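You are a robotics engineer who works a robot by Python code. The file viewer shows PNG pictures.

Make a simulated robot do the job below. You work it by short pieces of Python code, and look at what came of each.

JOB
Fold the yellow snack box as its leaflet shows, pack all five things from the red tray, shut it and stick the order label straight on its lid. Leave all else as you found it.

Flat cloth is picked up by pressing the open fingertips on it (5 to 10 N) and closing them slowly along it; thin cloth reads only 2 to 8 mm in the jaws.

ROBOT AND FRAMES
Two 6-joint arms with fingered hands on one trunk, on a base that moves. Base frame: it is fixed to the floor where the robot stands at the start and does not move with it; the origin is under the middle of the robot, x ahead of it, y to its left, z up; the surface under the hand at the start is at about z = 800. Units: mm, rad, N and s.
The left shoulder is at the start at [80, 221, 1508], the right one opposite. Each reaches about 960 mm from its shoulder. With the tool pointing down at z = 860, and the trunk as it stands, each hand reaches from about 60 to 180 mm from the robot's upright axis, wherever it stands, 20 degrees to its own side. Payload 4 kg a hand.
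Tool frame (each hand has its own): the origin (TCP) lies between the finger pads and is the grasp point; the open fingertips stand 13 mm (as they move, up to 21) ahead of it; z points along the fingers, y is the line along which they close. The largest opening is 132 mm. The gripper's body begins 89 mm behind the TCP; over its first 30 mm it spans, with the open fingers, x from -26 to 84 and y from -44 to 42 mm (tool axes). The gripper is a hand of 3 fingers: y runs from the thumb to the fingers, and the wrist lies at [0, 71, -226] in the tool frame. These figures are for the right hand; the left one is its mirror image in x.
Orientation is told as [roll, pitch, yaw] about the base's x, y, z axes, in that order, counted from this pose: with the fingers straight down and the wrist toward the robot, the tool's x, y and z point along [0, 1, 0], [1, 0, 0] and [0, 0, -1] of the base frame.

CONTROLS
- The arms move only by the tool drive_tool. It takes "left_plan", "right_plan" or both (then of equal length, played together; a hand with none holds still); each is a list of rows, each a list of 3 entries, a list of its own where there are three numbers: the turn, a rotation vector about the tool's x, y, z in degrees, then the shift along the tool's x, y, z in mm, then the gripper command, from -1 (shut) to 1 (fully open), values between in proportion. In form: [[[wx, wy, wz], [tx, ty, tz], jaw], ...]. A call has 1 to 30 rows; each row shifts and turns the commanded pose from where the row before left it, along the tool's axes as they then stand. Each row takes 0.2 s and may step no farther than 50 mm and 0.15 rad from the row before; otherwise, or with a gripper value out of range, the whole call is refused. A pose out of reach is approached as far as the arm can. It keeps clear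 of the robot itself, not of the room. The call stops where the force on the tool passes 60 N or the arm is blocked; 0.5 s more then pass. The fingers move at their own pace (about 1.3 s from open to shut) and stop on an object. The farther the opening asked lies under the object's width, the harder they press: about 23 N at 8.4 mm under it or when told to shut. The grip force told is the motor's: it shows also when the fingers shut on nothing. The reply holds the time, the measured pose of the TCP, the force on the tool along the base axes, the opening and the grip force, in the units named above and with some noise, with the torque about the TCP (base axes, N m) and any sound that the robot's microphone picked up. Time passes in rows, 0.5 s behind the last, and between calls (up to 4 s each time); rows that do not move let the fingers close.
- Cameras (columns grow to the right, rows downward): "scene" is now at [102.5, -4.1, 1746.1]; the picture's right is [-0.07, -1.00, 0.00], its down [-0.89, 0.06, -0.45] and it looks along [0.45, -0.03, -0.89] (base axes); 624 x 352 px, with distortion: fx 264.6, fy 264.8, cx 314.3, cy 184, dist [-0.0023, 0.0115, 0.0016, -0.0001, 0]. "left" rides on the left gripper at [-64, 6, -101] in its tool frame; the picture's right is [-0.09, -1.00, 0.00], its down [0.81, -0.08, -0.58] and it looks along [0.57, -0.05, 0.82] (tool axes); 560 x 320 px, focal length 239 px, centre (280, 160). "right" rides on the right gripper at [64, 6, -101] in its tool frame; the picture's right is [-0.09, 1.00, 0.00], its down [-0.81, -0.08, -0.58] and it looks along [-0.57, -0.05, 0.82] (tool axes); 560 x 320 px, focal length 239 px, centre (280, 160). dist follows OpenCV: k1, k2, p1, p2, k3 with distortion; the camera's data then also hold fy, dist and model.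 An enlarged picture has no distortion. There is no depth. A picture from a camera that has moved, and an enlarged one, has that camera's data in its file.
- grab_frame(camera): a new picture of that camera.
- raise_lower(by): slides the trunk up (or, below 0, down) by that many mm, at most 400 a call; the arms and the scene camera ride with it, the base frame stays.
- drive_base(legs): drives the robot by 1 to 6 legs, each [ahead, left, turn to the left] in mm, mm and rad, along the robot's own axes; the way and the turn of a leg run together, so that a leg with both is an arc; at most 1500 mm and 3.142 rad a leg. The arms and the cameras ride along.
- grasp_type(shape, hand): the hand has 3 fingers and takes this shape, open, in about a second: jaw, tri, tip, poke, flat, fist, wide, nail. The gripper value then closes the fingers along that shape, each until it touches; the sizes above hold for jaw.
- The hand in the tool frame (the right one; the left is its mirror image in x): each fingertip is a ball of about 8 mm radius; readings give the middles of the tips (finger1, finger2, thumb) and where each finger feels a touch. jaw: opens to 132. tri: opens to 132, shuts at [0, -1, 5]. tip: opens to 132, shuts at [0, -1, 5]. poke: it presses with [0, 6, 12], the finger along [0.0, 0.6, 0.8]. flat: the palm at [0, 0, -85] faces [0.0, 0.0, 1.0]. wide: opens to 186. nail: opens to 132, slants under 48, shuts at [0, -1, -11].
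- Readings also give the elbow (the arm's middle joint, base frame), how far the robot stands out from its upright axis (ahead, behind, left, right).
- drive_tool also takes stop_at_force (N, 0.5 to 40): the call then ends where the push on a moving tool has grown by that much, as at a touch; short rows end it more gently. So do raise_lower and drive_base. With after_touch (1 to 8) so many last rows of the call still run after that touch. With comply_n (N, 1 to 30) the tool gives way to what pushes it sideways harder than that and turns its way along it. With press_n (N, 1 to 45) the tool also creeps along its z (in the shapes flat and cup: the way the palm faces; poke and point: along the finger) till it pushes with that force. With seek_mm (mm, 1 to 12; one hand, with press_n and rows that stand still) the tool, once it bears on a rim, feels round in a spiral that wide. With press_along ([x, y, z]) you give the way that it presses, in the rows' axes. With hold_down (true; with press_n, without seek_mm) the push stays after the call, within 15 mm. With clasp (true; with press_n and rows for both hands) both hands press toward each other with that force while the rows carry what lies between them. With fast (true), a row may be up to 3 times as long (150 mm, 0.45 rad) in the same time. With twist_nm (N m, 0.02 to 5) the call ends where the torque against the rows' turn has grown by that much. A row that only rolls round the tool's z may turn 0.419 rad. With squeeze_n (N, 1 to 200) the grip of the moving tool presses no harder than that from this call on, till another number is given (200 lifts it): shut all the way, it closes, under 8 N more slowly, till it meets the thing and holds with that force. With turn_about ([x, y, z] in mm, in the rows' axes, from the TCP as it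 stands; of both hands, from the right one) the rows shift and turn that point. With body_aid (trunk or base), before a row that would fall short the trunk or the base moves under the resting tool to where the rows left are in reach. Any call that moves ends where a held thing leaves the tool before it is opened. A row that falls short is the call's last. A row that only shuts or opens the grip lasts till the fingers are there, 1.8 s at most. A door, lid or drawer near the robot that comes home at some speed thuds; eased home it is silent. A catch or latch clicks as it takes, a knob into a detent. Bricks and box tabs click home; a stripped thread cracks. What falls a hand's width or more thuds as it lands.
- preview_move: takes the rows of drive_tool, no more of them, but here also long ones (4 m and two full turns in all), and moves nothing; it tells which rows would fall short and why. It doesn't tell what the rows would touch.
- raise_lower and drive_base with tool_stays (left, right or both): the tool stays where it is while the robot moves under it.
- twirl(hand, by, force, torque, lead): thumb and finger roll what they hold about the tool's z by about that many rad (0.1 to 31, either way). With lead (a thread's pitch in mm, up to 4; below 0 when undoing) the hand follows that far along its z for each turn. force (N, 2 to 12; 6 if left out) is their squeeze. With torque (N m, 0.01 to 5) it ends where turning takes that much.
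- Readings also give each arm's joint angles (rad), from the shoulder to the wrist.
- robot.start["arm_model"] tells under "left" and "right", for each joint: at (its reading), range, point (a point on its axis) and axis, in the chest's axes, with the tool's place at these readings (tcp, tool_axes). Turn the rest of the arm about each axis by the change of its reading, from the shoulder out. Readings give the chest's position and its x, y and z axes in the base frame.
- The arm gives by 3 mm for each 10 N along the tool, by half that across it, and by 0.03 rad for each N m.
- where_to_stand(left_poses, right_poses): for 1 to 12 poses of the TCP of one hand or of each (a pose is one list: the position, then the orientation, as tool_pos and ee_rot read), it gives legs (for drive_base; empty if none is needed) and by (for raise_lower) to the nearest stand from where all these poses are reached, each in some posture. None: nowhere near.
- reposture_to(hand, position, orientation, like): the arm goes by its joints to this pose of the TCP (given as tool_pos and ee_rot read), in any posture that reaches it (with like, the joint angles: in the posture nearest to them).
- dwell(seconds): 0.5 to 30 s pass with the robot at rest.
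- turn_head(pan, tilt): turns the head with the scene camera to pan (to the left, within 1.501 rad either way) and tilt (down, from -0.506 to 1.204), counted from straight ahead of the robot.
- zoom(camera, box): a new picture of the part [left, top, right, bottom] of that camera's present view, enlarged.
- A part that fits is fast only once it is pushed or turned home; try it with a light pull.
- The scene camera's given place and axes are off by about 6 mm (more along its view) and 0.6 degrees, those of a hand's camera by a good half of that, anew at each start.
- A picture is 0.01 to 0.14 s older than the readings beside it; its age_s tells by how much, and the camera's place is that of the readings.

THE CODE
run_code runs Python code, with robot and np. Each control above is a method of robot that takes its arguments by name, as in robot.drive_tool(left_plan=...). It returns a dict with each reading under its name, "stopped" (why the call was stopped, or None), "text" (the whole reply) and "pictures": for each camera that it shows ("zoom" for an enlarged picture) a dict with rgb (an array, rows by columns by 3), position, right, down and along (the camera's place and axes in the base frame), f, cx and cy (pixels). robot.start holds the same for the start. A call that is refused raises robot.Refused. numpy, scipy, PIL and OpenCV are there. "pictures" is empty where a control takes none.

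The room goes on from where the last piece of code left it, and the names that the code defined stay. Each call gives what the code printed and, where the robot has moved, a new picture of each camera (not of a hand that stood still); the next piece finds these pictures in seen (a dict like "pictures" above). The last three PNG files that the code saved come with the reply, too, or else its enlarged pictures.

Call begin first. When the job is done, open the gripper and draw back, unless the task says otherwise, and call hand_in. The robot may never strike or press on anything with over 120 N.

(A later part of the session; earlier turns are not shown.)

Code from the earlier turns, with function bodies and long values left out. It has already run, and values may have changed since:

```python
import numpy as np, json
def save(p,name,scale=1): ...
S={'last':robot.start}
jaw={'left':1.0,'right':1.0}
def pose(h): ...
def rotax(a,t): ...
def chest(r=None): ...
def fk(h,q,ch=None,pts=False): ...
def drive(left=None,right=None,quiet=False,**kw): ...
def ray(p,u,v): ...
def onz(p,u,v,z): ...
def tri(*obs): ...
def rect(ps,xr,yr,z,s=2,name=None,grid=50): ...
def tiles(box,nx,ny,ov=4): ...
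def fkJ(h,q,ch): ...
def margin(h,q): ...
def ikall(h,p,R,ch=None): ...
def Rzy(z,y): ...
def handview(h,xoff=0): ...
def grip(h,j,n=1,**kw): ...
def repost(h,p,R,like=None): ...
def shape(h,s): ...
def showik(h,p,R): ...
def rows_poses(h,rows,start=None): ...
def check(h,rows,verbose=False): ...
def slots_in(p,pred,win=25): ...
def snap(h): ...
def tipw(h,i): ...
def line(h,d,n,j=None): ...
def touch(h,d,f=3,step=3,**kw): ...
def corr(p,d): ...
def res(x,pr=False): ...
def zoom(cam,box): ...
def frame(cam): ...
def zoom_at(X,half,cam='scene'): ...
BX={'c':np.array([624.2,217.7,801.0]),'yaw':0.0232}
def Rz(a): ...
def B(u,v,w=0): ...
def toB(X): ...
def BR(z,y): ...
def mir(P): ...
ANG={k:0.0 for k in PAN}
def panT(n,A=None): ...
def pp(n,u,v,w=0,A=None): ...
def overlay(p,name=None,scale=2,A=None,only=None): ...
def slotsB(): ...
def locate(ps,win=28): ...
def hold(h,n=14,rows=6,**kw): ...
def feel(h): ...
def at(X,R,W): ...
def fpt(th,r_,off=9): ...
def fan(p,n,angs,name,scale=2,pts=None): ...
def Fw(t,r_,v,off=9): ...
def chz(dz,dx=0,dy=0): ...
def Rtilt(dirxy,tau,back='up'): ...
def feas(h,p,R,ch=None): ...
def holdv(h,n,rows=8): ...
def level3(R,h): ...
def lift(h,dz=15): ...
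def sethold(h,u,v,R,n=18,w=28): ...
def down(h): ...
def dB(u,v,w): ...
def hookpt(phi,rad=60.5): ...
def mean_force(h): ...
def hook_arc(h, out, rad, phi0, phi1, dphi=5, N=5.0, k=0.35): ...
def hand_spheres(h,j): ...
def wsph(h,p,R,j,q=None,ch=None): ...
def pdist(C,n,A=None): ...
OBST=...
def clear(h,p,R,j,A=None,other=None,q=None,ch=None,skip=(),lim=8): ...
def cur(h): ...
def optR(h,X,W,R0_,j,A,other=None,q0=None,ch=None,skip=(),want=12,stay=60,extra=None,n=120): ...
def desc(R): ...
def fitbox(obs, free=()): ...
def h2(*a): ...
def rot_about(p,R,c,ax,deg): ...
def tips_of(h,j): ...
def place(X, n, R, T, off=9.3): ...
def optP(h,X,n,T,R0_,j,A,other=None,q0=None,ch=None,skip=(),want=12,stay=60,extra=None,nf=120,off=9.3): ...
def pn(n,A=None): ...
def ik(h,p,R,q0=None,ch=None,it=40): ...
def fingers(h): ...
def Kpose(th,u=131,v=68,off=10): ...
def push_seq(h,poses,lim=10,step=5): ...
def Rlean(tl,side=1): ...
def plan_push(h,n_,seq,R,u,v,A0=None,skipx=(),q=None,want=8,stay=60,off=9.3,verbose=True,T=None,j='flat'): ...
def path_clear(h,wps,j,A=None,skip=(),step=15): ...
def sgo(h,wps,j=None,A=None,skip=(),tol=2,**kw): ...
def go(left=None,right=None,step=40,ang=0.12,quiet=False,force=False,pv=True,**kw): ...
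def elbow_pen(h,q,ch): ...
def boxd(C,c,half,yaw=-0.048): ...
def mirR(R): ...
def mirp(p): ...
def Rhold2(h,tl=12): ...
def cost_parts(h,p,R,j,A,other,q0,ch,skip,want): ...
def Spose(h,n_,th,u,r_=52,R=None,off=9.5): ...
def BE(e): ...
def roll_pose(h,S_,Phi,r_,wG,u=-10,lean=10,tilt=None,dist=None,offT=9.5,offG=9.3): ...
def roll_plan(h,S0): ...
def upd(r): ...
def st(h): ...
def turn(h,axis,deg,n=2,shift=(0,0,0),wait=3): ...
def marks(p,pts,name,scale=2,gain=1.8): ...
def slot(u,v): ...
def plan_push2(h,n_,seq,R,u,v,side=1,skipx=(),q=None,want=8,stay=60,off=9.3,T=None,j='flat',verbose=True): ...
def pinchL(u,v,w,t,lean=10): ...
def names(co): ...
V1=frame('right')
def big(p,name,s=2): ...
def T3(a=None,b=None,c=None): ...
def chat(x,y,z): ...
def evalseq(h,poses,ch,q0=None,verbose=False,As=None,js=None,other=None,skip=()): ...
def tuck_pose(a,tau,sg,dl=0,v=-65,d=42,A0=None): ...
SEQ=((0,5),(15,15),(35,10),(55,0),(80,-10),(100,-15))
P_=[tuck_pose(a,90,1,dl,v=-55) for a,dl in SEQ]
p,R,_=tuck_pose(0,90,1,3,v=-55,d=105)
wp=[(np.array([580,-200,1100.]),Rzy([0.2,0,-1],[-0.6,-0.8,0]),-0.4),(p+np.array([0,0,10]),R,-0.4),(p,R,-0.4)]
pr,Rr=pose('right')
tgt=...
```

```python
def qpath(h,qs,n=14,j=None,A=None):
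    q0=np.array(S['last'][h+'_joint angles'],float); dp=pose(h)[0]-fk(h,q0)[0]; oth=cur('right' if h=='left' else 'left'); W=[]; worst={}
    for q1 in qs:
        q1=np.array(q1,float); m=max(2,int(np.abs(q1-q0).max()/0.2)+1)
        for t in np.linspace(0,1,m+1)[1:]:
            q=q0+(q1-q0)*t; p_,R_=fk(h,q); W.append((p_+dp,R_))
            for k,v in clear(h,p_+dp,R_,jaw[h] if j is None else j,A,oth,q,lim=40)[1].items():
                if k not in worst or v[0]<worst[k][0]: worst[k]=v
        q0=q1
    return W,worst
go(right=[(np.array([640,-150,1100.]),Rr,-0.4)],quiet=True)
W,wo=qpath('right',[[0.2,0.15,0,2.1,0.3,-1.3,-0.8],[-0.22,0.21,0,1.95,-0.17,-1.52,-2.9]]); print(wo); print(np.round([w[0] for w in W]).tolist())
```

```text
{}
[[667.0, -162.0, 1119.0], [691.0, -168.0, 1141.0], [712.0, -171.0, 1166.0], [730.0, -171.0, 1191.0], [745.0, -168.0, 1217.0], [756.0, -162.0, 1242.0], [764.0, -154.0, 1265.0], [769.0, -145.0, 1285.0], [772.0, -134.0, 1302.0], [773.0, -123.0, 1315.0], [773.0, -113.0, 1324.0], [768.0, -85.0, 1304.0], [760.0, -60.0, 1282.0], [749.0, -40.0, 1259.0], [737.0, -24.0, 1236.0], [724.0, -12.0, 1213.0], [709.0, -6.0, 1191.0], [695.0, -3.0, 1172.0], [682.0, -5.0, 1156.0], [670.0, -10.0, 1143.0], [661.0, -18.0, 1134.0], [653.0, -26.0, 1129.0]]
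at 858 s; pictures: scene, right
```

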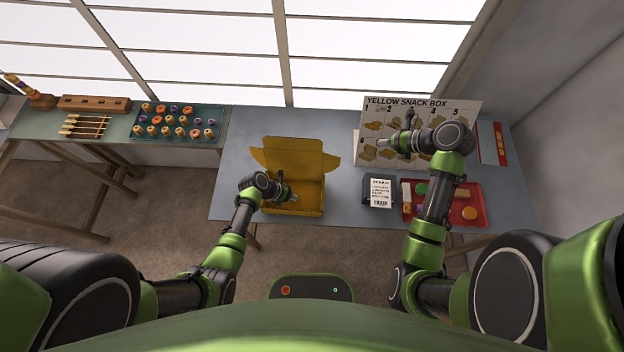

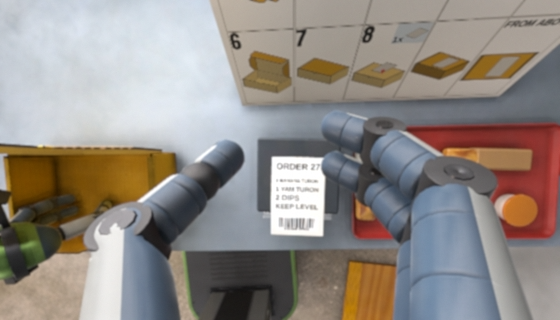

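```python
go(right=W,pv=False); print(S['last']['right_joint angles'])
wp=[(p+np.array([0,0,10]),R,-0.4),(p,R,-0.4)]
sgo('right',wp,j=-0.4); print(feel('left'), S['last'].get('left_still pressing with'))
c=frame('right'); overlay(c,'a.png',only=['tuck','lid','dR'])
```

```text
t 868.9 stopped None
  right [653.4, -23.3, 1128.6] [-0.004, -0.034, 3.078] F [0.6, -0.5, 0.3] w 39.6 gf 0.0
[-0.229, 0.204, 0.0, 1.953, -0.178, -1.515, -2.894]
t 871.3 stopped None
  right [674.0, 106.0, 1125.3] [-0.006, -0.034, 3.076] F [0.0, 0.2, -0.1] w 39.6 gf 0.1
['left_touch: [-, [15.9, 30.7, 14.5], [5.0, -35.2, 13.1]]'] 20
at 871 s; pictures: scene, right, a.png
```

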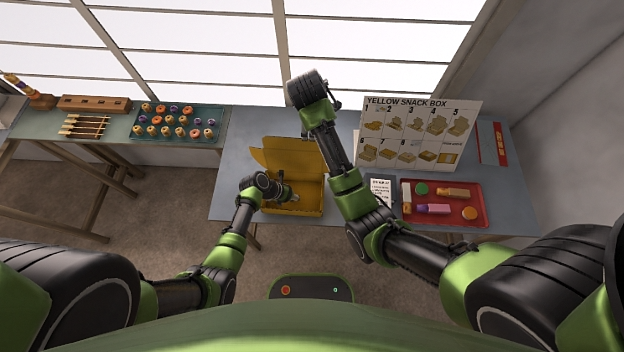

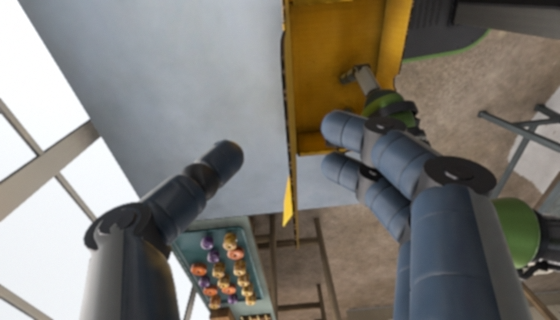

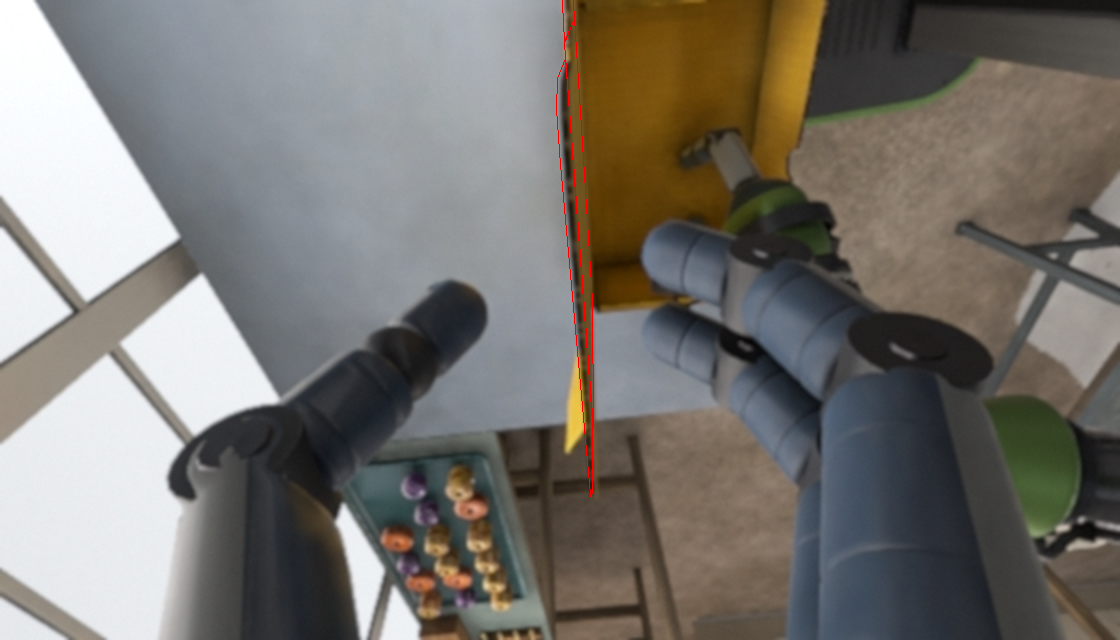

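```python
def tp(a,dl,dlid=0,d=42):
    A=dict(ANG); A['lid']+=dlid; return tuck_pose(a,90,1,dl,v=-55,d=d,A0=A)[:2]
r=go(right=[tp(0,5)+(-0.4,)],step=10,quiet=True,stop_at_force=3); print(r['stopped'])
grip('right',-1,4); st('right')
ok=push_seq('right',[tp(4,14,1.5),tp(10,20,2),tp(20,18,1),tp(32,13,0)],lim=12)
st('right'); c=frame('right'); A=dict(ANG); A['tuck']=32; overlay(c,'a.png',A=A,only=['tuck','lid','dR'])
```

```text
None
[ 94.5 -55.4 262.1] F [-0.1  0.   0. ] w 0.2 gf 23.5
0 [ 87. -55. 261.] [-0.8 -1.3  0.1] | 1 [ 78. -53. 262.] [-0.7 -1.5 -0.1] | 2 [ 74. -54. 261.] [-1.   2.4  0.4] | 3 [ 68. -55. 259.] [-1.2  4.7  2.6] | 
[ 67.7 -55.2 258.9] F [-1.2  4.7  2.6] w 0.4 gf 22.8
at 885 s; pictures: scene, right, a.png
```

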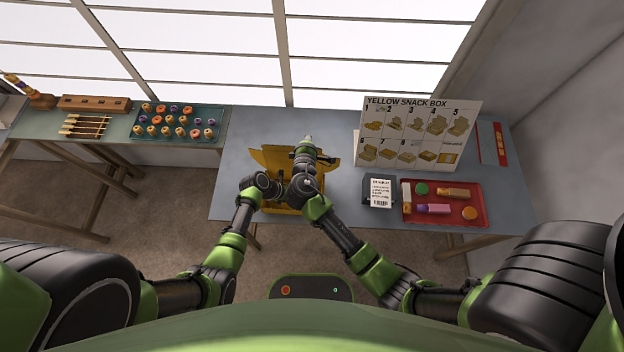

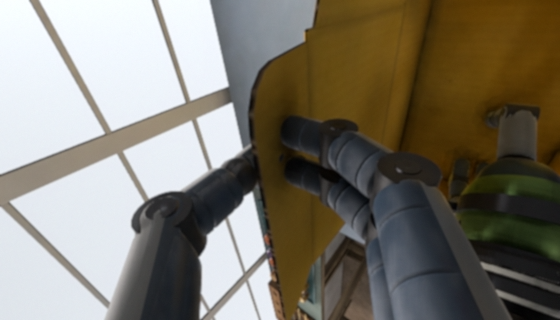

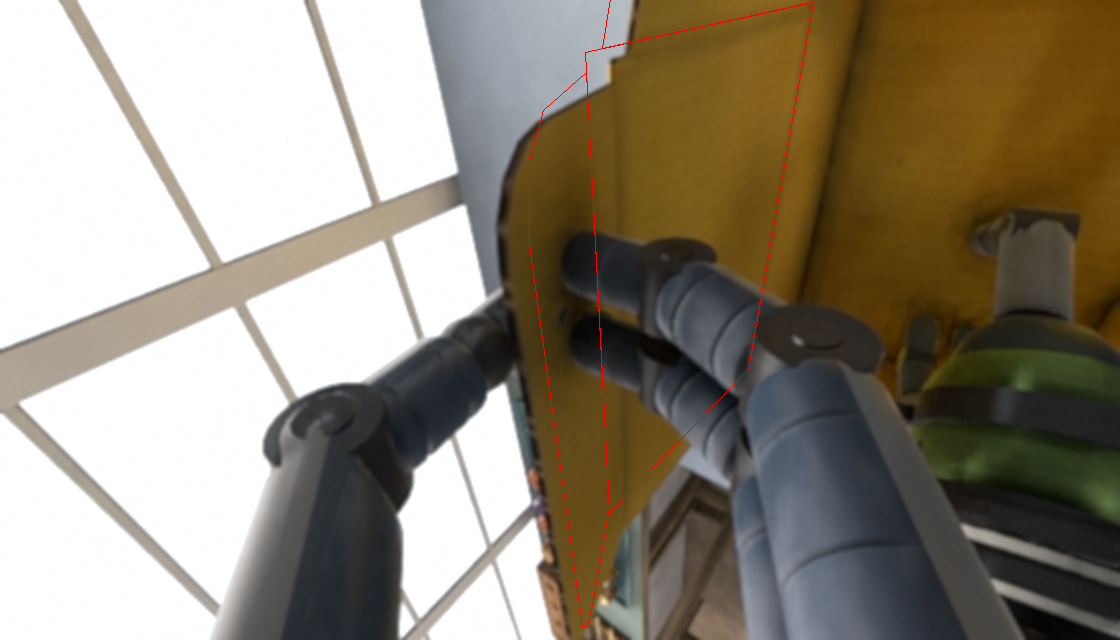

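```python
ok=push_seq('right',[tp(45,12),tp(58,8),tp(70,3),tp(82,-3)],lim=14)
st('right'); c=frame('right'); A=dict(ANG); A['tuck']=82; overlay(c,'a.png',A=A,only=['tuck','lid','dR']); C82=c
```

```text
0 [ 60. -53. 253.] [-1.2  2.8  8.9] | 1 [ 53. -54. 243.] [-1.   7.9  7.6] | 2 [ 51. -55. 235.] [-0.6  7.   5.9] | 3 [ 46. -55. 226.] [-0.5  8.4  5.2] | 
[ 45.9 -54.9 226.1] F [-0.5  8.4  5.2] w 1.0 gf 23.4
at 891 s; pictures: scene, right, a.png
```

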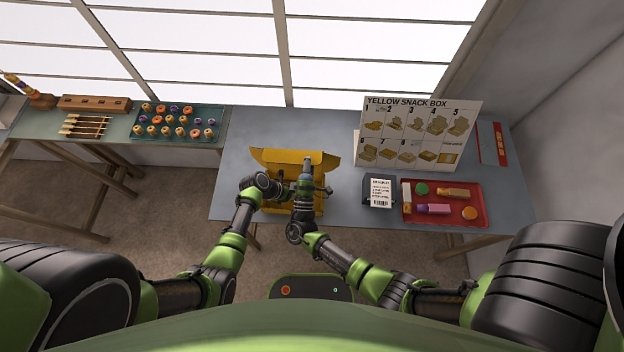

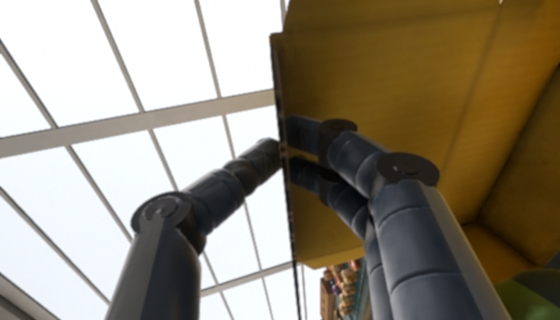

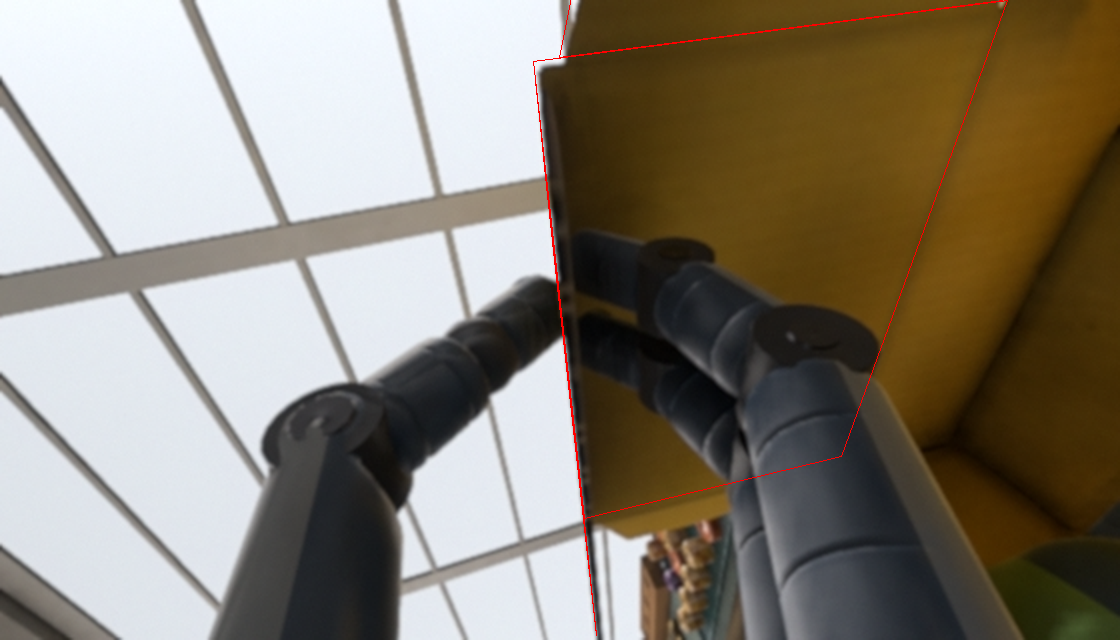

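```python
def tp(a,dl,dlid=0,d=42):
    A=dict(ANG); A['lid']+=dlid; return tuck_pose(a,90,1,dl,v=-53,d=d,A0=A)[:2]
ok=push_seq('right',[tp(91,-8),tp(99,-12)],lim=14)
c=frame('right'); A=dict(ANG); A['tuck']=99; overlay(c,'a.png',A=A,only=['tuck','lid','dR'])
ok=push_seq('right',[tp(85,-8),tp(74,-4),tp(65,0)],lim=14)
grip('right',-0.5,4); st('right')
c=frame('right'); A=dict(ANG); A['tuck']=65; overlay(c,'b.png',A=A,only=['tuck','lid','dR'])
```

```text
0 [ 44. -54. 219.] [-0.9  6.   5.3] | 1 [ 47. -56. 213.] [-1.1  3.   5.4] | 
0 [ 44. -54. 222.] [-0.5 -1.5  2. ] | 1 [ 49. -54. 232.] [-0.7 -3.9  0.2] | 2 [ 51. -54. 238.] [ 0.1 -3.8 -0.1] | 
[ 49.9 -52.2 240.6] F [-0.  -1.  -0.2] w 33.4 gf 0.1
at 901 s; pictures: scene, right, a.png, b.png
```

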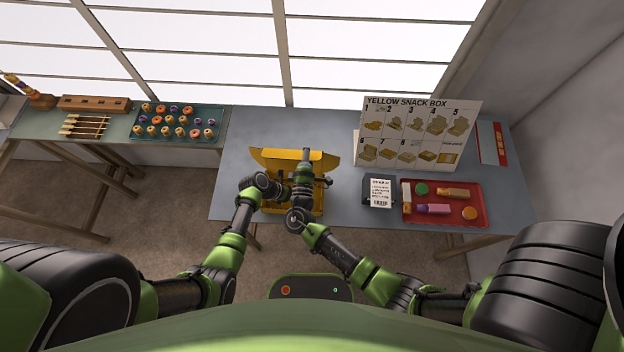

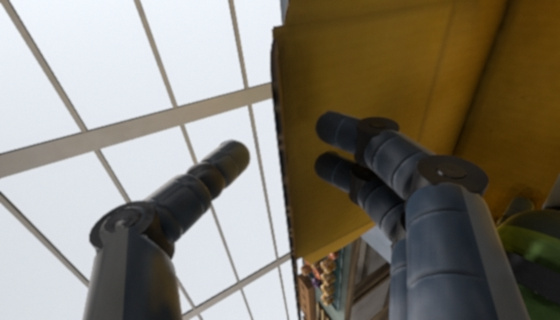

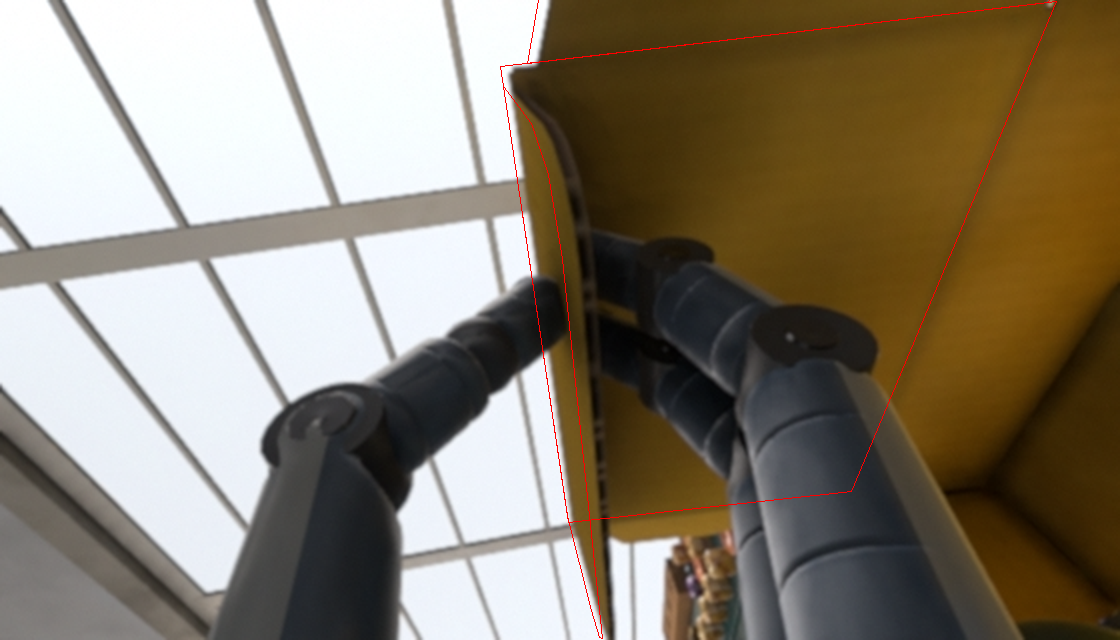

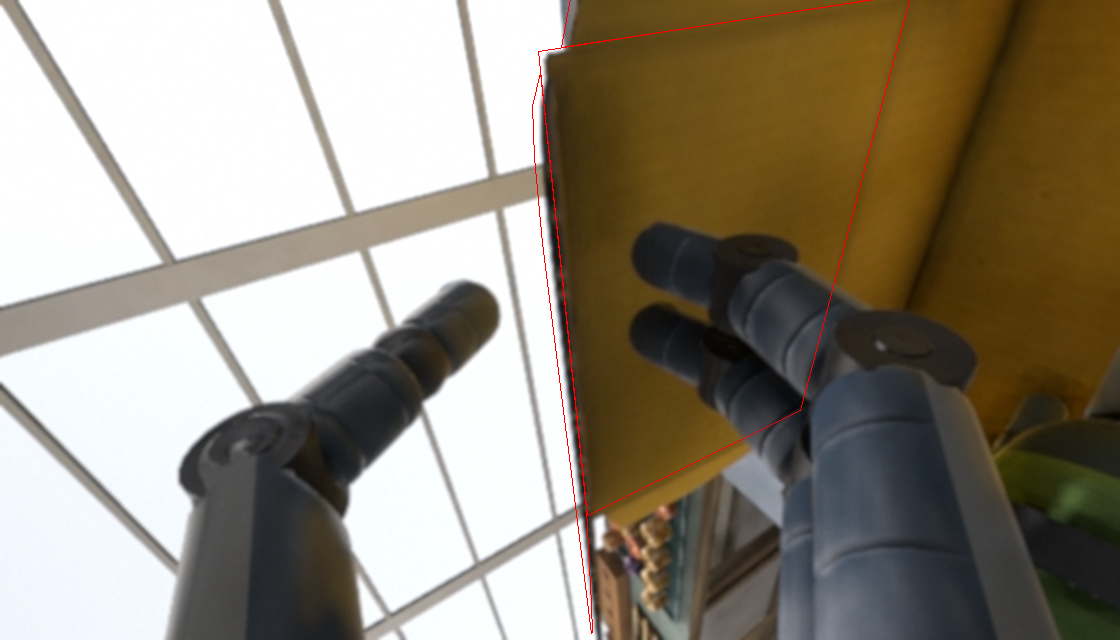

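```python
ANG['tuck']=66
pr,Rr=pose('right'); r=drive(right=line('right',-Rr[:,2]*70,5),quiet=True); st('right'); print(S['last']['right_joint angles'])
def wing_pose(h,phi,lid,tau=45,r_=100,d=42,sg=-1,dl=0):
    s=1 if h=='left' else -1; n_='dL' if s>0 else 'dR'; A=dict(ANG); A.update({'lid':lid,'dL':phi,'dR':phi})
    Rt,_=panT(n_,A); e1,e2,e3=Rt.T; ed=s*e2
    z=-(np.cos(np.radians(tau))*e1+np.sin(np.radians(tau))*ed); R=rotax(np.cross(ed,e3),np.radians(dl))@Rzy(z,sg*e3)
    return at(pp(n_,145+r_,s*(105+d),0,A),R,[0,0,4.3]),R,A
for (bx,by,bz) in ((40,170,1560),(100,170,1560),(150,170,1560),(100,170,1460),(150,170,1460),(40,170,1460),(100,170,1380)):
  for tau in (30,45):
    P_=[wing_pose('right',ph,li,tau,dl=dl) for ph,li,dl in ((0,-2,15),(20,-2,15),(45,-2,10),(70,-2,5),(91,-2,0),(91,15,0),(91,30,0),(91,48,0))]
    b=evalseq('right',P_,chat(bx,by,bz),As=[p[2] for p in P_],js=-1,skip=[('dR',['ftip','ttip','f2','t2'])])
    print(bx,by,bz,tau,b)
```

```text
[-11.1 -51.  274.3] F [-0.2 -0.1  0. ] w 33.4 gf 0.1
[-1.025, -0.222, 0.0, 1.735, -1.794, -1.117, -1.419]
40 170 1560 30 (0.01, 0.02, -0.48, 0.0, 0, array([ 0.12,  0.7 ,  0.  ,  0.58,  0.59, -1.99,  0.09]), array([-0.29, -0.25,  0.  ,  1.26,  2.35, -0.49, -0.73]), {})
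40 170 1560 45 (0.05, 0.11, -0.4, 0.0, 0, array([ 0.2 ,  0.77,  0.  ,  0.33,  0.71, -1.9 , -0.18]), array([-0.31, -0.12,  0.  ,  0.9 ,  2.72, -0.84, -1.27]), {})
100 170 1560 30 None
100 170 1560 45 None
150 170 1560 30 None
150 170 1560 45 None
100 170 1460 30 None
100 170 1460 45 None
150 170 1460 30 None
150 170 1460 45 None
40 170 1460 30 None
40 170 1460 45 None
100 170 1380 30 None
100 170 1380 45 None
at 902 s; pictures: scene, right
```

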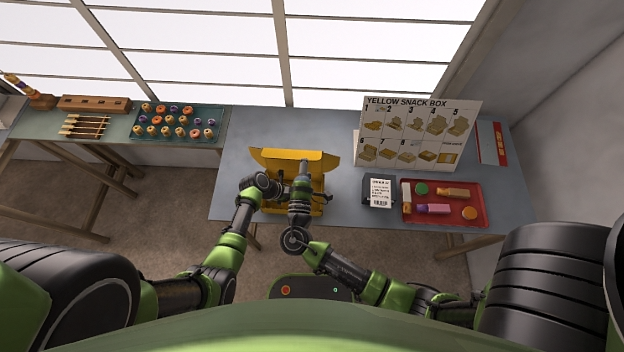

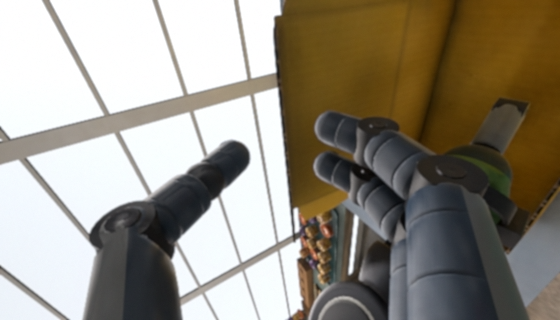

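```python
for (bx,bz) in ((20,1585),(50,1585),(80,1585),(110,1585),(20,1520),(60,1520)):
  for tau in (20,32,45):
   for d0 in (25,):
    P_=[wing_pose('right',ph,li,tau,dl=dl) for ph,li,dl in ((0,-2,d0),(20,-2,d0-5),(45,-2,12),(70,-2,5),(91,-2,0),(91,15,0),(91,30,0),(91,45,0))]
    ch=chat(bx,168,bz); b=evalseq('right',P_,ch,As=[p[2] for p in P_],js=-1,skip=[('dR',['ftip','ttip','f2','t2'])])
    print(bx,bz,tau,d0,b)
```

```text
20 1585 20 25 None
20 1585 32 25 (0.09, 0.22, -0.45, 0.0, 0, array([ 0.13,  0.77,  0.  ,  0.36,  0.67, -1.77,  0.11]), array([-0.27, -0.16,  0.  ,  1.12,  2.36, -0.52, -0.75]), {'dR': (6.4, 'f1')})
20 1585 45 25 None
50 1585 20 25 (0.04, 0.07, -0.39, 0.0, 0, array([ 0.07,  0.62,  0.  ,  0.71,  0.58, -1.94,  0.37]), array([-0.27, -0.28,  0.  ,  1.38,  1.76, -0.39, -0.01]), {'dR': (6.5, 'f1'), 'tuck': (-3.6, 't0')})
50 1585 32 25 (0.06, 0.09, -0.42, 0.0, 0, array([ 0.14,  0.56,  0.  ,  0.75,  0.7 , -1.92,  0.23]), array([-0.31, -0.23,  0.  ,  1.18,  2.44, -0.51, -0.81]), {'dR': (6.4, 'f1')})
50 1585 45 25 (0.08, 0.11, -0.43, 0.0, 0, array([ 0.21,  0.55,  0.  ,  0.67,  0.82, -1.88,  0.02]), array([-0.33, -0.11,  0.  ,  0.85,  2.75, -0.83, -1.26]), {'dR': (6.3, 'f1')})
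80 1585 20 25 None
80 1585 32 25 (0.02, 0.02, -0.38, 0.0, 0, array([ 0.15,  0.43,  0.  ,  0.95,  0.71, -1.98,  0.28]), array([-0.36, -0.3 ,  0.  ,  1.23,  2.54, -0.5 , -0.9 ]), {'dR': (6.4, 'f1')})
80 1585 45 25 (0.04, 0.04, -0.41, 0.0, 0, array([ 0.23,  0.41,  0.  ,  0.89,  0.84, -1.95,  0.08]), array([-0.38, -0.18,  0.  ,  0.91,  2.83, -0.83, -1.31]), {'dR': (6.3, 'f1')})
110 1585 20 25 None
110 1585 32 25 None
110 1585 45 25 (-0.49, 0.0, -0.39, 4.9, 0, array([ 0.24,  0.31,  0.  ,  1.05,  0.85, -1.99,  0.12]), array([-0.42, -0.25,  0.  ,  0.97,  2.86, -0.83, -1.34]), {'dR': (6.3, 'f1')})
20 1520 20 25 None
20 1520 32 25 None
20 1520 45 25 (0.01, 0.01, -0.38, 0.0, 0, array([ 0.2 ,  0.57,  0.  ,  0.84,  0.88, -1.99,  0.18]), array([-0.28, -0.21,  0.  ,  1.21,  2.54, -0.62, -1.03]), {'dR': (6.3, 'f1')})
60 1520 20 25 None
60 1520 32 25 None
60 1520 45 25 None
at 902 s; pictures: none, as the robot has not moved
```

```python
lift('left',15); 
sgo('left',[(B(-25,42,100),Rhold2('left',14)),(B(-90,120,140),Rhold2('left',14))],quiet=True,tol=0)
print(S['last']['left_joint angles'])
for q in ([0.75,0.1,0,1.5,0.3,-1.5,1.6],[0.9,0.0,0,1.6,0.3,-1.5,1.6],[1.0,0.0,0,1.6,0.0,-1.3,1.6]):
    p_,R_=fk('left',np.array(q)); print(q,np.round(p_),desc(R_))
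W,wo=qpath('left',[[0.9,0.0,0,1.6,0.3,-1.5,1.6]]); print(wo,np.round([w[0] for w in W]).tolist())
```

```text
[0.159, -0.307, 0.0, 1.904, 0.731, -1.552, 1.257]
[0.75, 0.1, 0, 1.5, 0.3, -1.5, 1.6] [481. 641. 927.] z[-0.24  0.31 -0.92] y[-0.73  0.57  0.38]
[0.9, 0.0, 0, 1.6, 0.3, -1.5, 1.6] [407. 654. 921.] z[-0.28  0.27 -0.92] y[-0.81  0.45  0.38]
[1.0, 0.0, 0, 1.6, 0.0, -1.3, 1.6] [338. 747. 946.] z[-0.46  0.49 -0.74] y[-0.78  0.18  0.61]
{} [[508.0, 386.0, 927.0], [499.0, 480.0, 919.0], [466.0, 571.0, 916.0], [411.0, 654.0, 919.0]]
at 905 s; pictures: scene, left
```

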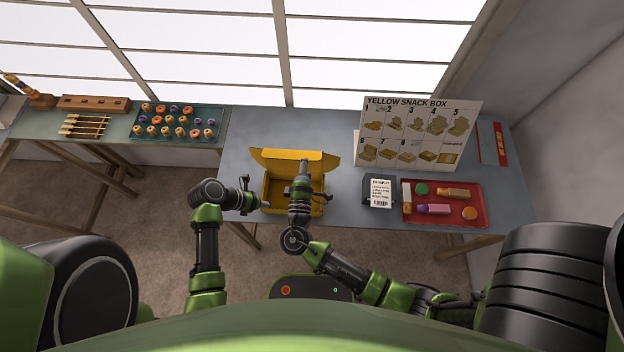

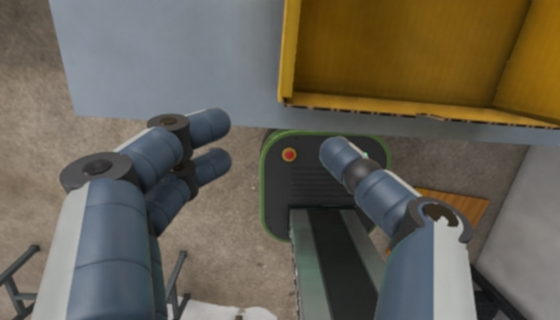

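```python
W,wo=qpath('left',[[0.9,0.0,0,1.72,0.3,-1.5,1.6]]); print(wo); go(left=W,pv=False)
W,wo=qpath('right',[[-0.5,-0.2,0,1.85,-1.6,-1.15,-1.4],[0.1,-0.1,0,1.95,-0.3,-1.2,-0.3],[0.42,0.0,0,1.85,0.8,-1.7,1.2]]); print(wo,np.round([w[0] for w in W]).tolist())
```

```text
{}
t 908.5 stopped None
  left [432.1, 677.1, 964.0] [-0.224, -0.374, 2.607] F [0.1, 0.6, 0.4] w 45.6 gf 0.0
{'tuck': (10.5, 'ftip')} [[601.0, 56.0, 1082.0], [627.0, -14.0, 1089.0], [641.0, -86.0, 1096.0], [653.0, -95.0, 1080.0], [665.0, -104.0, 1072.0], [677.0, -114.0, 1071.0], [690.0, -127.0, 1077.0], [702.0, -144.0, 1088.0], [711.0, -167.0, 1102.0], [718.0, -193.0, 1117.0], [715.0, -208.0, 1108.0], [708.0, -221.0, 1096.0], [700.0, -231.0, 1081.0], [688.0, -235.0, 1067.0], [675.0, -234.0, 1053.0], [660.0, -228.0, 1042.0], [643.0, -217.0, 1036.0], [625.0, -203.0, 1035.0]]
at 908 s; pictures: scene, left
```

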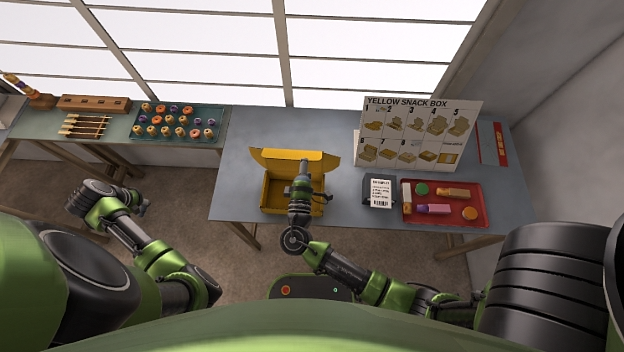

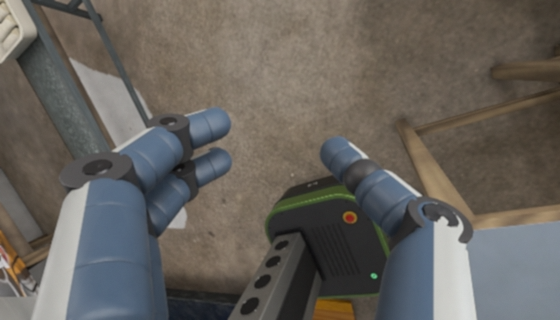

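```python
pr,Rr=pose('right'); sgo('right',[(pr+dB(-5,-110,15),Rr)],quiet=True)
W,wo=qpath('right',[[-0.5,-0.2,0,1.88,-1.6,-1.15,-1.4],[0.1,-0.1,0,1.95,-0.3,-1.2,-0.3],[0.42,0.0,0,1.85,0.8,-1.7,1.2]]); print(wo)
if not wo or min(v[0] for v in wo.values())>20: go(right=W,pv=False)
def Rg(ang,lean):
    # ang: direction (deg, base) of tool x in plan; lean: tool z leans toward it
    a=np.radians(ang); xh=np.array([np.cos(a),np.sin(a),0]); y=np.array([np.sin(a),-np.cos(a),0]); l=np.radians(lean)
    return Rzy(xh*np.sin(l)+np.array([0,0,-np.cos(l)]),y)
by_=np.degrees(BX['yaw'])
print(np.round(Rg(by_,12)-Rhold2('right'),3).max())
IT={'white':(568,-276.4,-4.5),'pink':(525.8,-374.5,-91.5),'brown':(591.8,-468,-95.3),'green':(606.5,-342,0),'orange':(507,-512.6,0)}
for (bx,by,bz) in ((100,-70,1558),(100,-130,1558),(100,-20,1558),(100,-70,1500)):
    ch=chat(bx,by,bz); print(bx,by,bz)
    for k,(x_,y_,a_) in IT.items():
        for da in ((0,180) if k in('pink','brown') else (0,)):
            P_=[(np.array([x_,y_,z_]),Rg(a_+da,10)) for z_ in (820,880,940)]
            b=evalseq('right',P_,ch); print('  ',k,da,b[:6] if b else None)
    for v in (-45,40):
        P_=[(B(u,v,w),Rg(by_,10)) for u,w in ((-60,150),(0,90),(6,20))]; b=evalseq('right',P_,ch); print('   box',v,b[:6] if b else None)
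```

```text
{}
t 921.4 stopped None
  right [626.9, -203.4, 1034.5] [0.44, -0.008, -1.608] F [0.5, 0.2, -0.8] w 33.4 gf 0.2
0.0
100 -70 1558
   white 0 (0.47, 0.47, -1.26, 0.0, 0, array([ 0.17, -0.01,  0.  ,  1.26,  0.75, -1.26,  1.18]))
   pink 0 (0.0, 0.01, -0.55, 0.0, 0, array([ 0.17, -0.19,  0.  ,  1.45, -0.08, -0.55,  3.  ]))
   pink 180 (-7.77, 0.0, -1.9, 77.7, 0, array([ 0.3 ,  0.26,  0.  ,  0.92, -0.05, -1.9 , -0.33]))
   brown 0 (0.18, 0.22, -0.54, 0.0, 0, array([ 0.38,  0.06,  0.  ,  1.19,  0.1 , -0.54,  2.73]))
   brown 180 None
   green 0 (0.33, 0.34, -1.38, 0.0, 0, array([ 0.32,  0.17,  0.  ,  1.05,  0.73, -1.38,  0.99]))
   orange 0 (0.03, 0.03, -1.65, 0.0, 0, array([ 0.8 ,  0.18,  0.  ,  1.03,  0.58, -1.65,  0.63]))
   box -45 (0.14, 0.42, -0.49, 0.0, 0, array([-0.87,  0.2 ,  0.  ,  1.41,  0.34, -0.96,  2.35]))
   box 40 (-4.09, 0.27, -0.38, 40.2, 195, array([-0.97,  0.42,  0.  ,  1.09,  0.29, -0.84,  2.43]))
100 -130 1558
   white 0 (0.58, 0.59, -1.15, 0.0, 0, array([-0.01, -0.02,  0.  ,  1.28,  0.76, -1.15,  1.31]))
   pink 0 (-0.69, 0.0, -0.59, 6.9, 0, array([-0.05, -0.2 ,  0.  ,  1.45, -0.33, -0.59, -2.91]))
   pink 180 (-7.95, 0.0, -1.92, 79.5, 0, array([ 0.17,  0.21,  0.  ,  0.99,  0.05, -1.92, -0.2 ]))
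   brown 0 None
   brown 180 None
   green 0 (0.42, 0.43, -1.29, 0.0, 0, array([ 0.17,  0.12,  0.  ,  1.11,  0.75, -1.29,  1.1 ]))
   orange 0 (0.08, 0.09, -1.62, 0.0, 0, array([ 0.69,  0.06,  0.  ,  1.19,  0.62, -1.62,  0.73]))
   box -45 (-2.53, 0.27, -0.39, 24.7, 188, array([-0.95,  0.34,  0.  ,  1.21,  0.3 , -0.89,  2.42]))
   box 40 (-7.36, 0.27, -0.34, 73.3, 36, array([-1.02,  0.61,  0.  ,  0.77,  0.28, -0.71,  2.45]))
100 -20 1558
   white 0 (0.38, 0.39, -1.34, 0.0, 0, array([ 0.3 ,  0.02,  0.  ,  1.23,  0.74, -1.34,  1.08]))
   pink 0 (0.2, 0.26, -0.55, 0.0, 0, array([ 0.34, -0.16,  0.  ,  1.42,  0.13, -0.55,  2.69]))
   pink 180 (-7.14, 0.0, -1.86, 71.4, 0, array([ 0.41,  0.32,  0.  ,  0.83, -0.12, -1.86, -0.43]))
   brown 0 (0.19, 0.37, -0.54, 0.0, 0, array([ 0.49,  0.12,  0.  ,  1.12,  0.25, -0.54,  2.51]))
   brown 180 None
   green 0 (0.27, 0.27, -1.43, 0.0, 0, array([ 0.43,  0.23,  0.  ,  0.97,  0.7 , -1.43,  0.9 ]))
   orange 0 (0.01, 0.01, -1.64, 0.0, 0, array([ 0.88,  0.31,  0.  ,  0.84,  0.54, -1.64,  0.54]))
   box -45 (0.28, 0.73, -0.63, 0.0, 0, array([-0.79,  0.1 ,  0.  ,  1.54,  0.38, -1.02,  2.27]))
   box 40 (-1.44, 0.27, -0.42, 14.8, 63, array([-0.91,  0.29,  0.  ,  1.28,  0.32, -0.92,  2.38]))
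100 -70 1500
   white 0 (0.34, 0.35, -1.39, 0.0, 0, array([ 0.17, -0.06,  0.  ,  1.5 ,  0.72, -1.39,  1.31]))
   pink 0 (0.02, 0.03, -0.72, 0.0, 0, array([ 0.17, -0.24,  0.  ,  1.67, -0.07, -0.72,  2.97]))
   pink 180 None
   brown 0 (0.21, 0.21, -0.72, 0.0, 0, array([ 0.38, -0.  ,  0.  ,  1.44,  0.07, -0.72,  2.76]))
   brown 180 (-7.18, 0.0, -1.92, 71.8, 0, array([ 0.44,  0.53,  0.  ,  0.68, -0.1 , -1.92, -0.41]))
   green 0 (0.21, 0.21, -1.53, 0.0, 0, array([ 0.32,  0.1 ,  0.  ,  1.32,  0.71, -1.53,  1.12]))
   orange 0 (-2.54, 0.0, -1.82, 25.4, 0, array([ 0.8 ,  0.12,  0.  ,  1.3 ,  0.59, -1.82,  0.74]))
   box -45 (0.39, 0.59, -0.74, 0.0, 0, array([-0.87,  0.2 ,  0.  ,  1.57,  0.31, -1.12,  2.41]))
   box 40 (-0.43, 0.27, -0.46, 4.3, 218, array([-0.96,  0.4 ,  0.  ,  1.29,  0.26, -1.02,  2.48]))
at 921 s; pictures: scene, right
```

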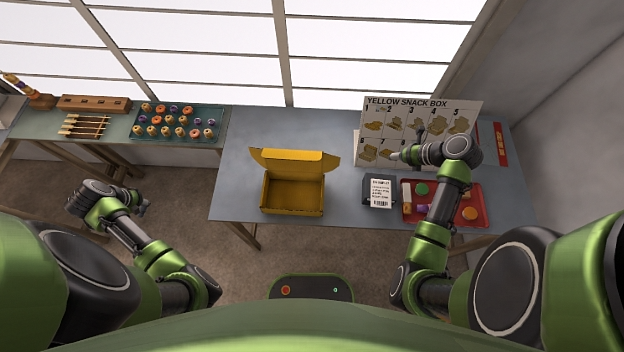

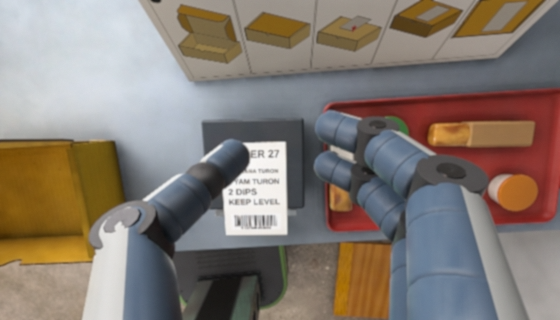

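```python
for (bx,by,bz) in ((100,40,1490),(100,20,1450),(120,60,1490)):
    ch=chat(bx,by,bz); print(bx,by,bz)
    for k,(x_,y_,a_) in IT.items():
        for da in ((-40,-60) if k in('green','orange') else (0,)):
            P_=[(np.array([x_,y_,z_]),Rg(a_+da,16 if k in('green','orange') else 10)) for z_ in (820,880,940)]
            b=evalseq('right',P_,ch); print('  ',k,da,b[:6] if b else None)
    for v in (-45,40):
        P_=[(B(u,v,w),Rg(by_,10)) for u,w in ((-60,150),(0,90),(6,20))]; b=evalseq('right',P_,ch); print('   box',v,b[:6] if b else None)
# rim height from the corner arcs
print('rim TL',T3((456,101),(86,78),(184,102)),'TR',T3((1000,89),(1055,45),(1085,152)),'BL',T3((460,402),None,(183,597)),'BR',T3(None,(1052,616),(1160,652)))
print('disp',[np.round(onz(V1,u/2,v/2,877),1) for u,v in ((107,97),(337,97),(338,318),(120,313))],[np.round(onz(V1,u/2,v/2,800),1) for u,v in ((397,147),(398,308))])
```

```text
100 40 1490
   white 0 (0.14, 0.14, -1.6, 0.0, 0, array([ 0.45,  0.02,  0.  ,  1.44,  0.7 , -1.6 ,  1.11]))
   pink 0 (0.43, 0.43, -0.79, 0.0, 0, array([ 0.52, -0.15,  0.  ,  1.62,  0.26, -0.79,  2.47]))
   brown 0 (0.42, 0.48, -0.77, 0.0, 0, array([ 0.62,  0.14,  0.  ,  1.3 ,  0.3 , -0.77,  2.41]))
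   green -40 (0.59, 0.6, -1.13, 0.0, 0, array([ 0.49,  0.02,  0.  ,  1.43,  0.7 , -1.13,  1.47]))
   green -60 (0.53, 0.73, -0.88, 0.0, 0, array([ 0.41, -0.02,  0.  ,  1.47,  0.53, -0.88,  1.88]))
   orange -40 (0.3, 0.3, -1.44, 0.0, 0, array([ 0.98,  0.13,  0.  ,  1.29,  0.75, -1.44,  1.08]))
   orange -60 (0.54, 0.55, -1.18, 0.0, 0, array([ 0.94,  0.06,  0.  ,  1.38,  0.72, -1.18,  1.39]))
   box -45 (0.59, 0.72, -0.94, 0.0, 0, array([-0.68, -0.  ,  0.  ,  1.85,  0.41, -1.26,  2.25]))
   box 40 (0.46, 0.63, -0.81, 0.0, 0, array([-0.82,  0.16,  0.  ,  1.65,  0.33, -1.18,  2.38]))
100 20 1450
   white 0 (0.08, 0.09, -1.66, 0.0, 0, array([ 0.41, -0.02,  0.  ,  1.6 ,  0.71, -1.66,  1.22]))
   pink 0 (0.35, 0.35, -0.89, 0.0, 0, array([ 0.46, -0.19,  0.  ,  1.78,  0.19, -0.89,  2.58]))
   brown 0 (0.4, 0.41, -0.89, 0.0, 0, array([ 0.58,  0.09,  0.  ,  1.48,  0.23, -0.89,  2.51]))
   green -40 (0.52, 0.53, -1.2, 0.0, 0, array([ 0.45, -0.03,  0.  ,  1.6 ,  0.66, -1.2 ,  1.59]))
   green -60 (0.6, 0.61, -0.97, 0.0, 0, array([ 0.36, -0.06,  0.  ,  1.63,  0.46, -0.97,  2.01]))
   orange -40 (0.23, 0.23, -1.52, 0.0, 0, array([ 0.96,  0.07,  0.  ,  1.49,  0.74, -1.52,  1.19]))
   orange -60 (0.47, 0.47, -1.26, 0.0, 0, array([ 0.9 , -0.  ,  0.  ,  1.57,  0.69, -1.26,  1.5 ]))
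   box -45 (0.66, 0.66, -1.02, 0.0, 0, array([-0.72,  0.06,  0.  ,  1.9 ,  0.38, -1.35,  2.33]))
   box 40 (0.55, 0.57, -0.9, 0.0, 0, array([-0.85,  0.22,  0.  ,  1.69,  0.3 , -1.26,  2.44]))
120 60 1490
   white 0 (0.09, 0.09, -1.65, 0.0, 0, array([ 0.53, -0.  ,  0.  ,  1.47,  0.69, -1.65,  1.05]))
   pink 0 (0.46, 0.52, -0.82, 0.0, 0, array([ 0.6 , -0.17,  0.  ,  1.64,  0.33, -0.82,  2.36]))
   brown 0 (0.44, 0.54, -0.8, 0.0, 0, array([ 0.69,  0.13,  0.  ,  1.31,  0.35, -0.8 ,  2.32]))
   green -40 (0.55, 0.55, -1.18, 0.0, 0, array([ 0.57, -0.  ,  0.  ,  1.45,  0.72, -1.18,  1.41]))
   green -60 (0.57, 0.7, -0.92, 0.0, 0, array([ 0.49, -0.05,  0.  ,  1.5 ,  0.57, -0.92,  1.81]))
   orange -40 (0.26, 0.26, -1.48, 0.0, 0, array([ 1.05,  0.15,  0.  ,  1.27,  0.74, -1.48,  1.03]))
   orange -60 (0.5, 0.51, -1.23, 0.0, 0, array([ 1.01,  0.07,  0.  ,  1.36,  0.73, -1.23,  1.33]))
   box -45 (0.62, 0.64, -0.97, 0.0, 0, array([-0.67, -0.08,  0.  ,  1.93,  0.41, -1.27,  2.25]))
   box 40 (0.5, 0.62, -0.85, 0.0, 0, array([-0.83,  0.09,  0.  ,  1.75,  0.33, -1.19,  2.38]))
rim TL (array([ 657.9, -268. ,  813.4]), array([1. , 0.6, 0.6])) TR (array([ 636.9, -584.8,  813.7]), array([2. , 0.7, 2.2])) BL (array([ 474.3, -253.9,  813.5]), array([0.8, 0.8])) BR (array([ 454.2, -573.4,  817.5]), array([0.3, 0.3]))
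disp [array([ 652. , -113.6,  877. ]), array([ 641.3, -226.4,  877. ]), array([ 536.6, -214.2,  877. ]), array([ 547.7, -103. ,  877. ])] [array([ 638.7, -225.5,  800. ]), array([ 536.7, -214.9,  800. ])]
at 921 s; pictures: none, as the robot has not moved
```

```python
OBST['disp']=([594,-164.5,839],[53,56.5,39,Rz(-0.1)])
OBST['tray']=([556,-420,795],[95,162,7,Rz(-0.064)])
for k,(du,dv,a_,b_) in {'rimF':(91,0,3,162),'rimN':(-91,0,3,162),'rimL':(0,160,93,3),'rimR':(0,-160,93,3)}.items():
    OBST[k]=(np.array([556,-420,807.])+Rz(-0.064)@[du,dv,0],[a_,b_,7,Rz(-0.064)])
def itobs(k,x_,y_,a_,z0=802):
    OBST[k]=([x_,y_,z0+13.5],([22,22,14] if k in('green','orange') else [64,16.5,13])+[Rz(np.radians(a_))])
for k,v in IT.items(): itobs(k,*v)
r=upd(robot.drive_base(legs=[[0,-64,0]])); print(r['stopped'],r['robot x, y, heading'])
r=upd(robot.raise_lower(by=-55)); print(r['chest position'],pose('right')[0],pose('left')[0])
ZB=zoom_at(B(60,0,120),92); overlay(ZB,'a.png')
def jw(wd): return wd/66-1
def gpose(k,ang,lean,z): 
    R=Rg(ang,lean); return at(np.array([IT[k][0],IT[k][1],z]),R,[0,0,4.5]),R
p,R=gpose('green',-45,18,817)
print(clear('right',p,R,jw(64),lim=12))
sgo('right',[(p+[0,0,70],R,jw(64))],j=jw(64))
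c=frame('right'); circ=lambda x_,y_,z_,r_=25.5:[np.array([x_+r_*np.cos(t),y_+r_*np.sin(t),z_]) for t in np.linspace(0,2*np.pi,30)]
marks(c,[circ(606.5,-342,829)],'b.png',gain=1)
```

```text
None [101.7, 42.3, 0.0]
[104.7, 40.9, 1501.9] [ 628.1 -266.4  980.8] [434.4 614.2 911.6]
(0.9, {'table': (5.9, 'ftip'), 'tray': (3.3, 'ftip'), 'rimF': (8.7, 'ttip'), 'white': (2.0, 't1'), 'pink': (7.2, 'f1'), 'green': (0.9, 'ttip')})
t 926.4 stopped None
  right [602.4, -343.2, 890.9] [0.313, 0.003, -2.356] F [0.3, 0.4, 0.8] w 63.1 gf 0.2
at 926 s; pictures: scene, right, left, a.png, b.png
```

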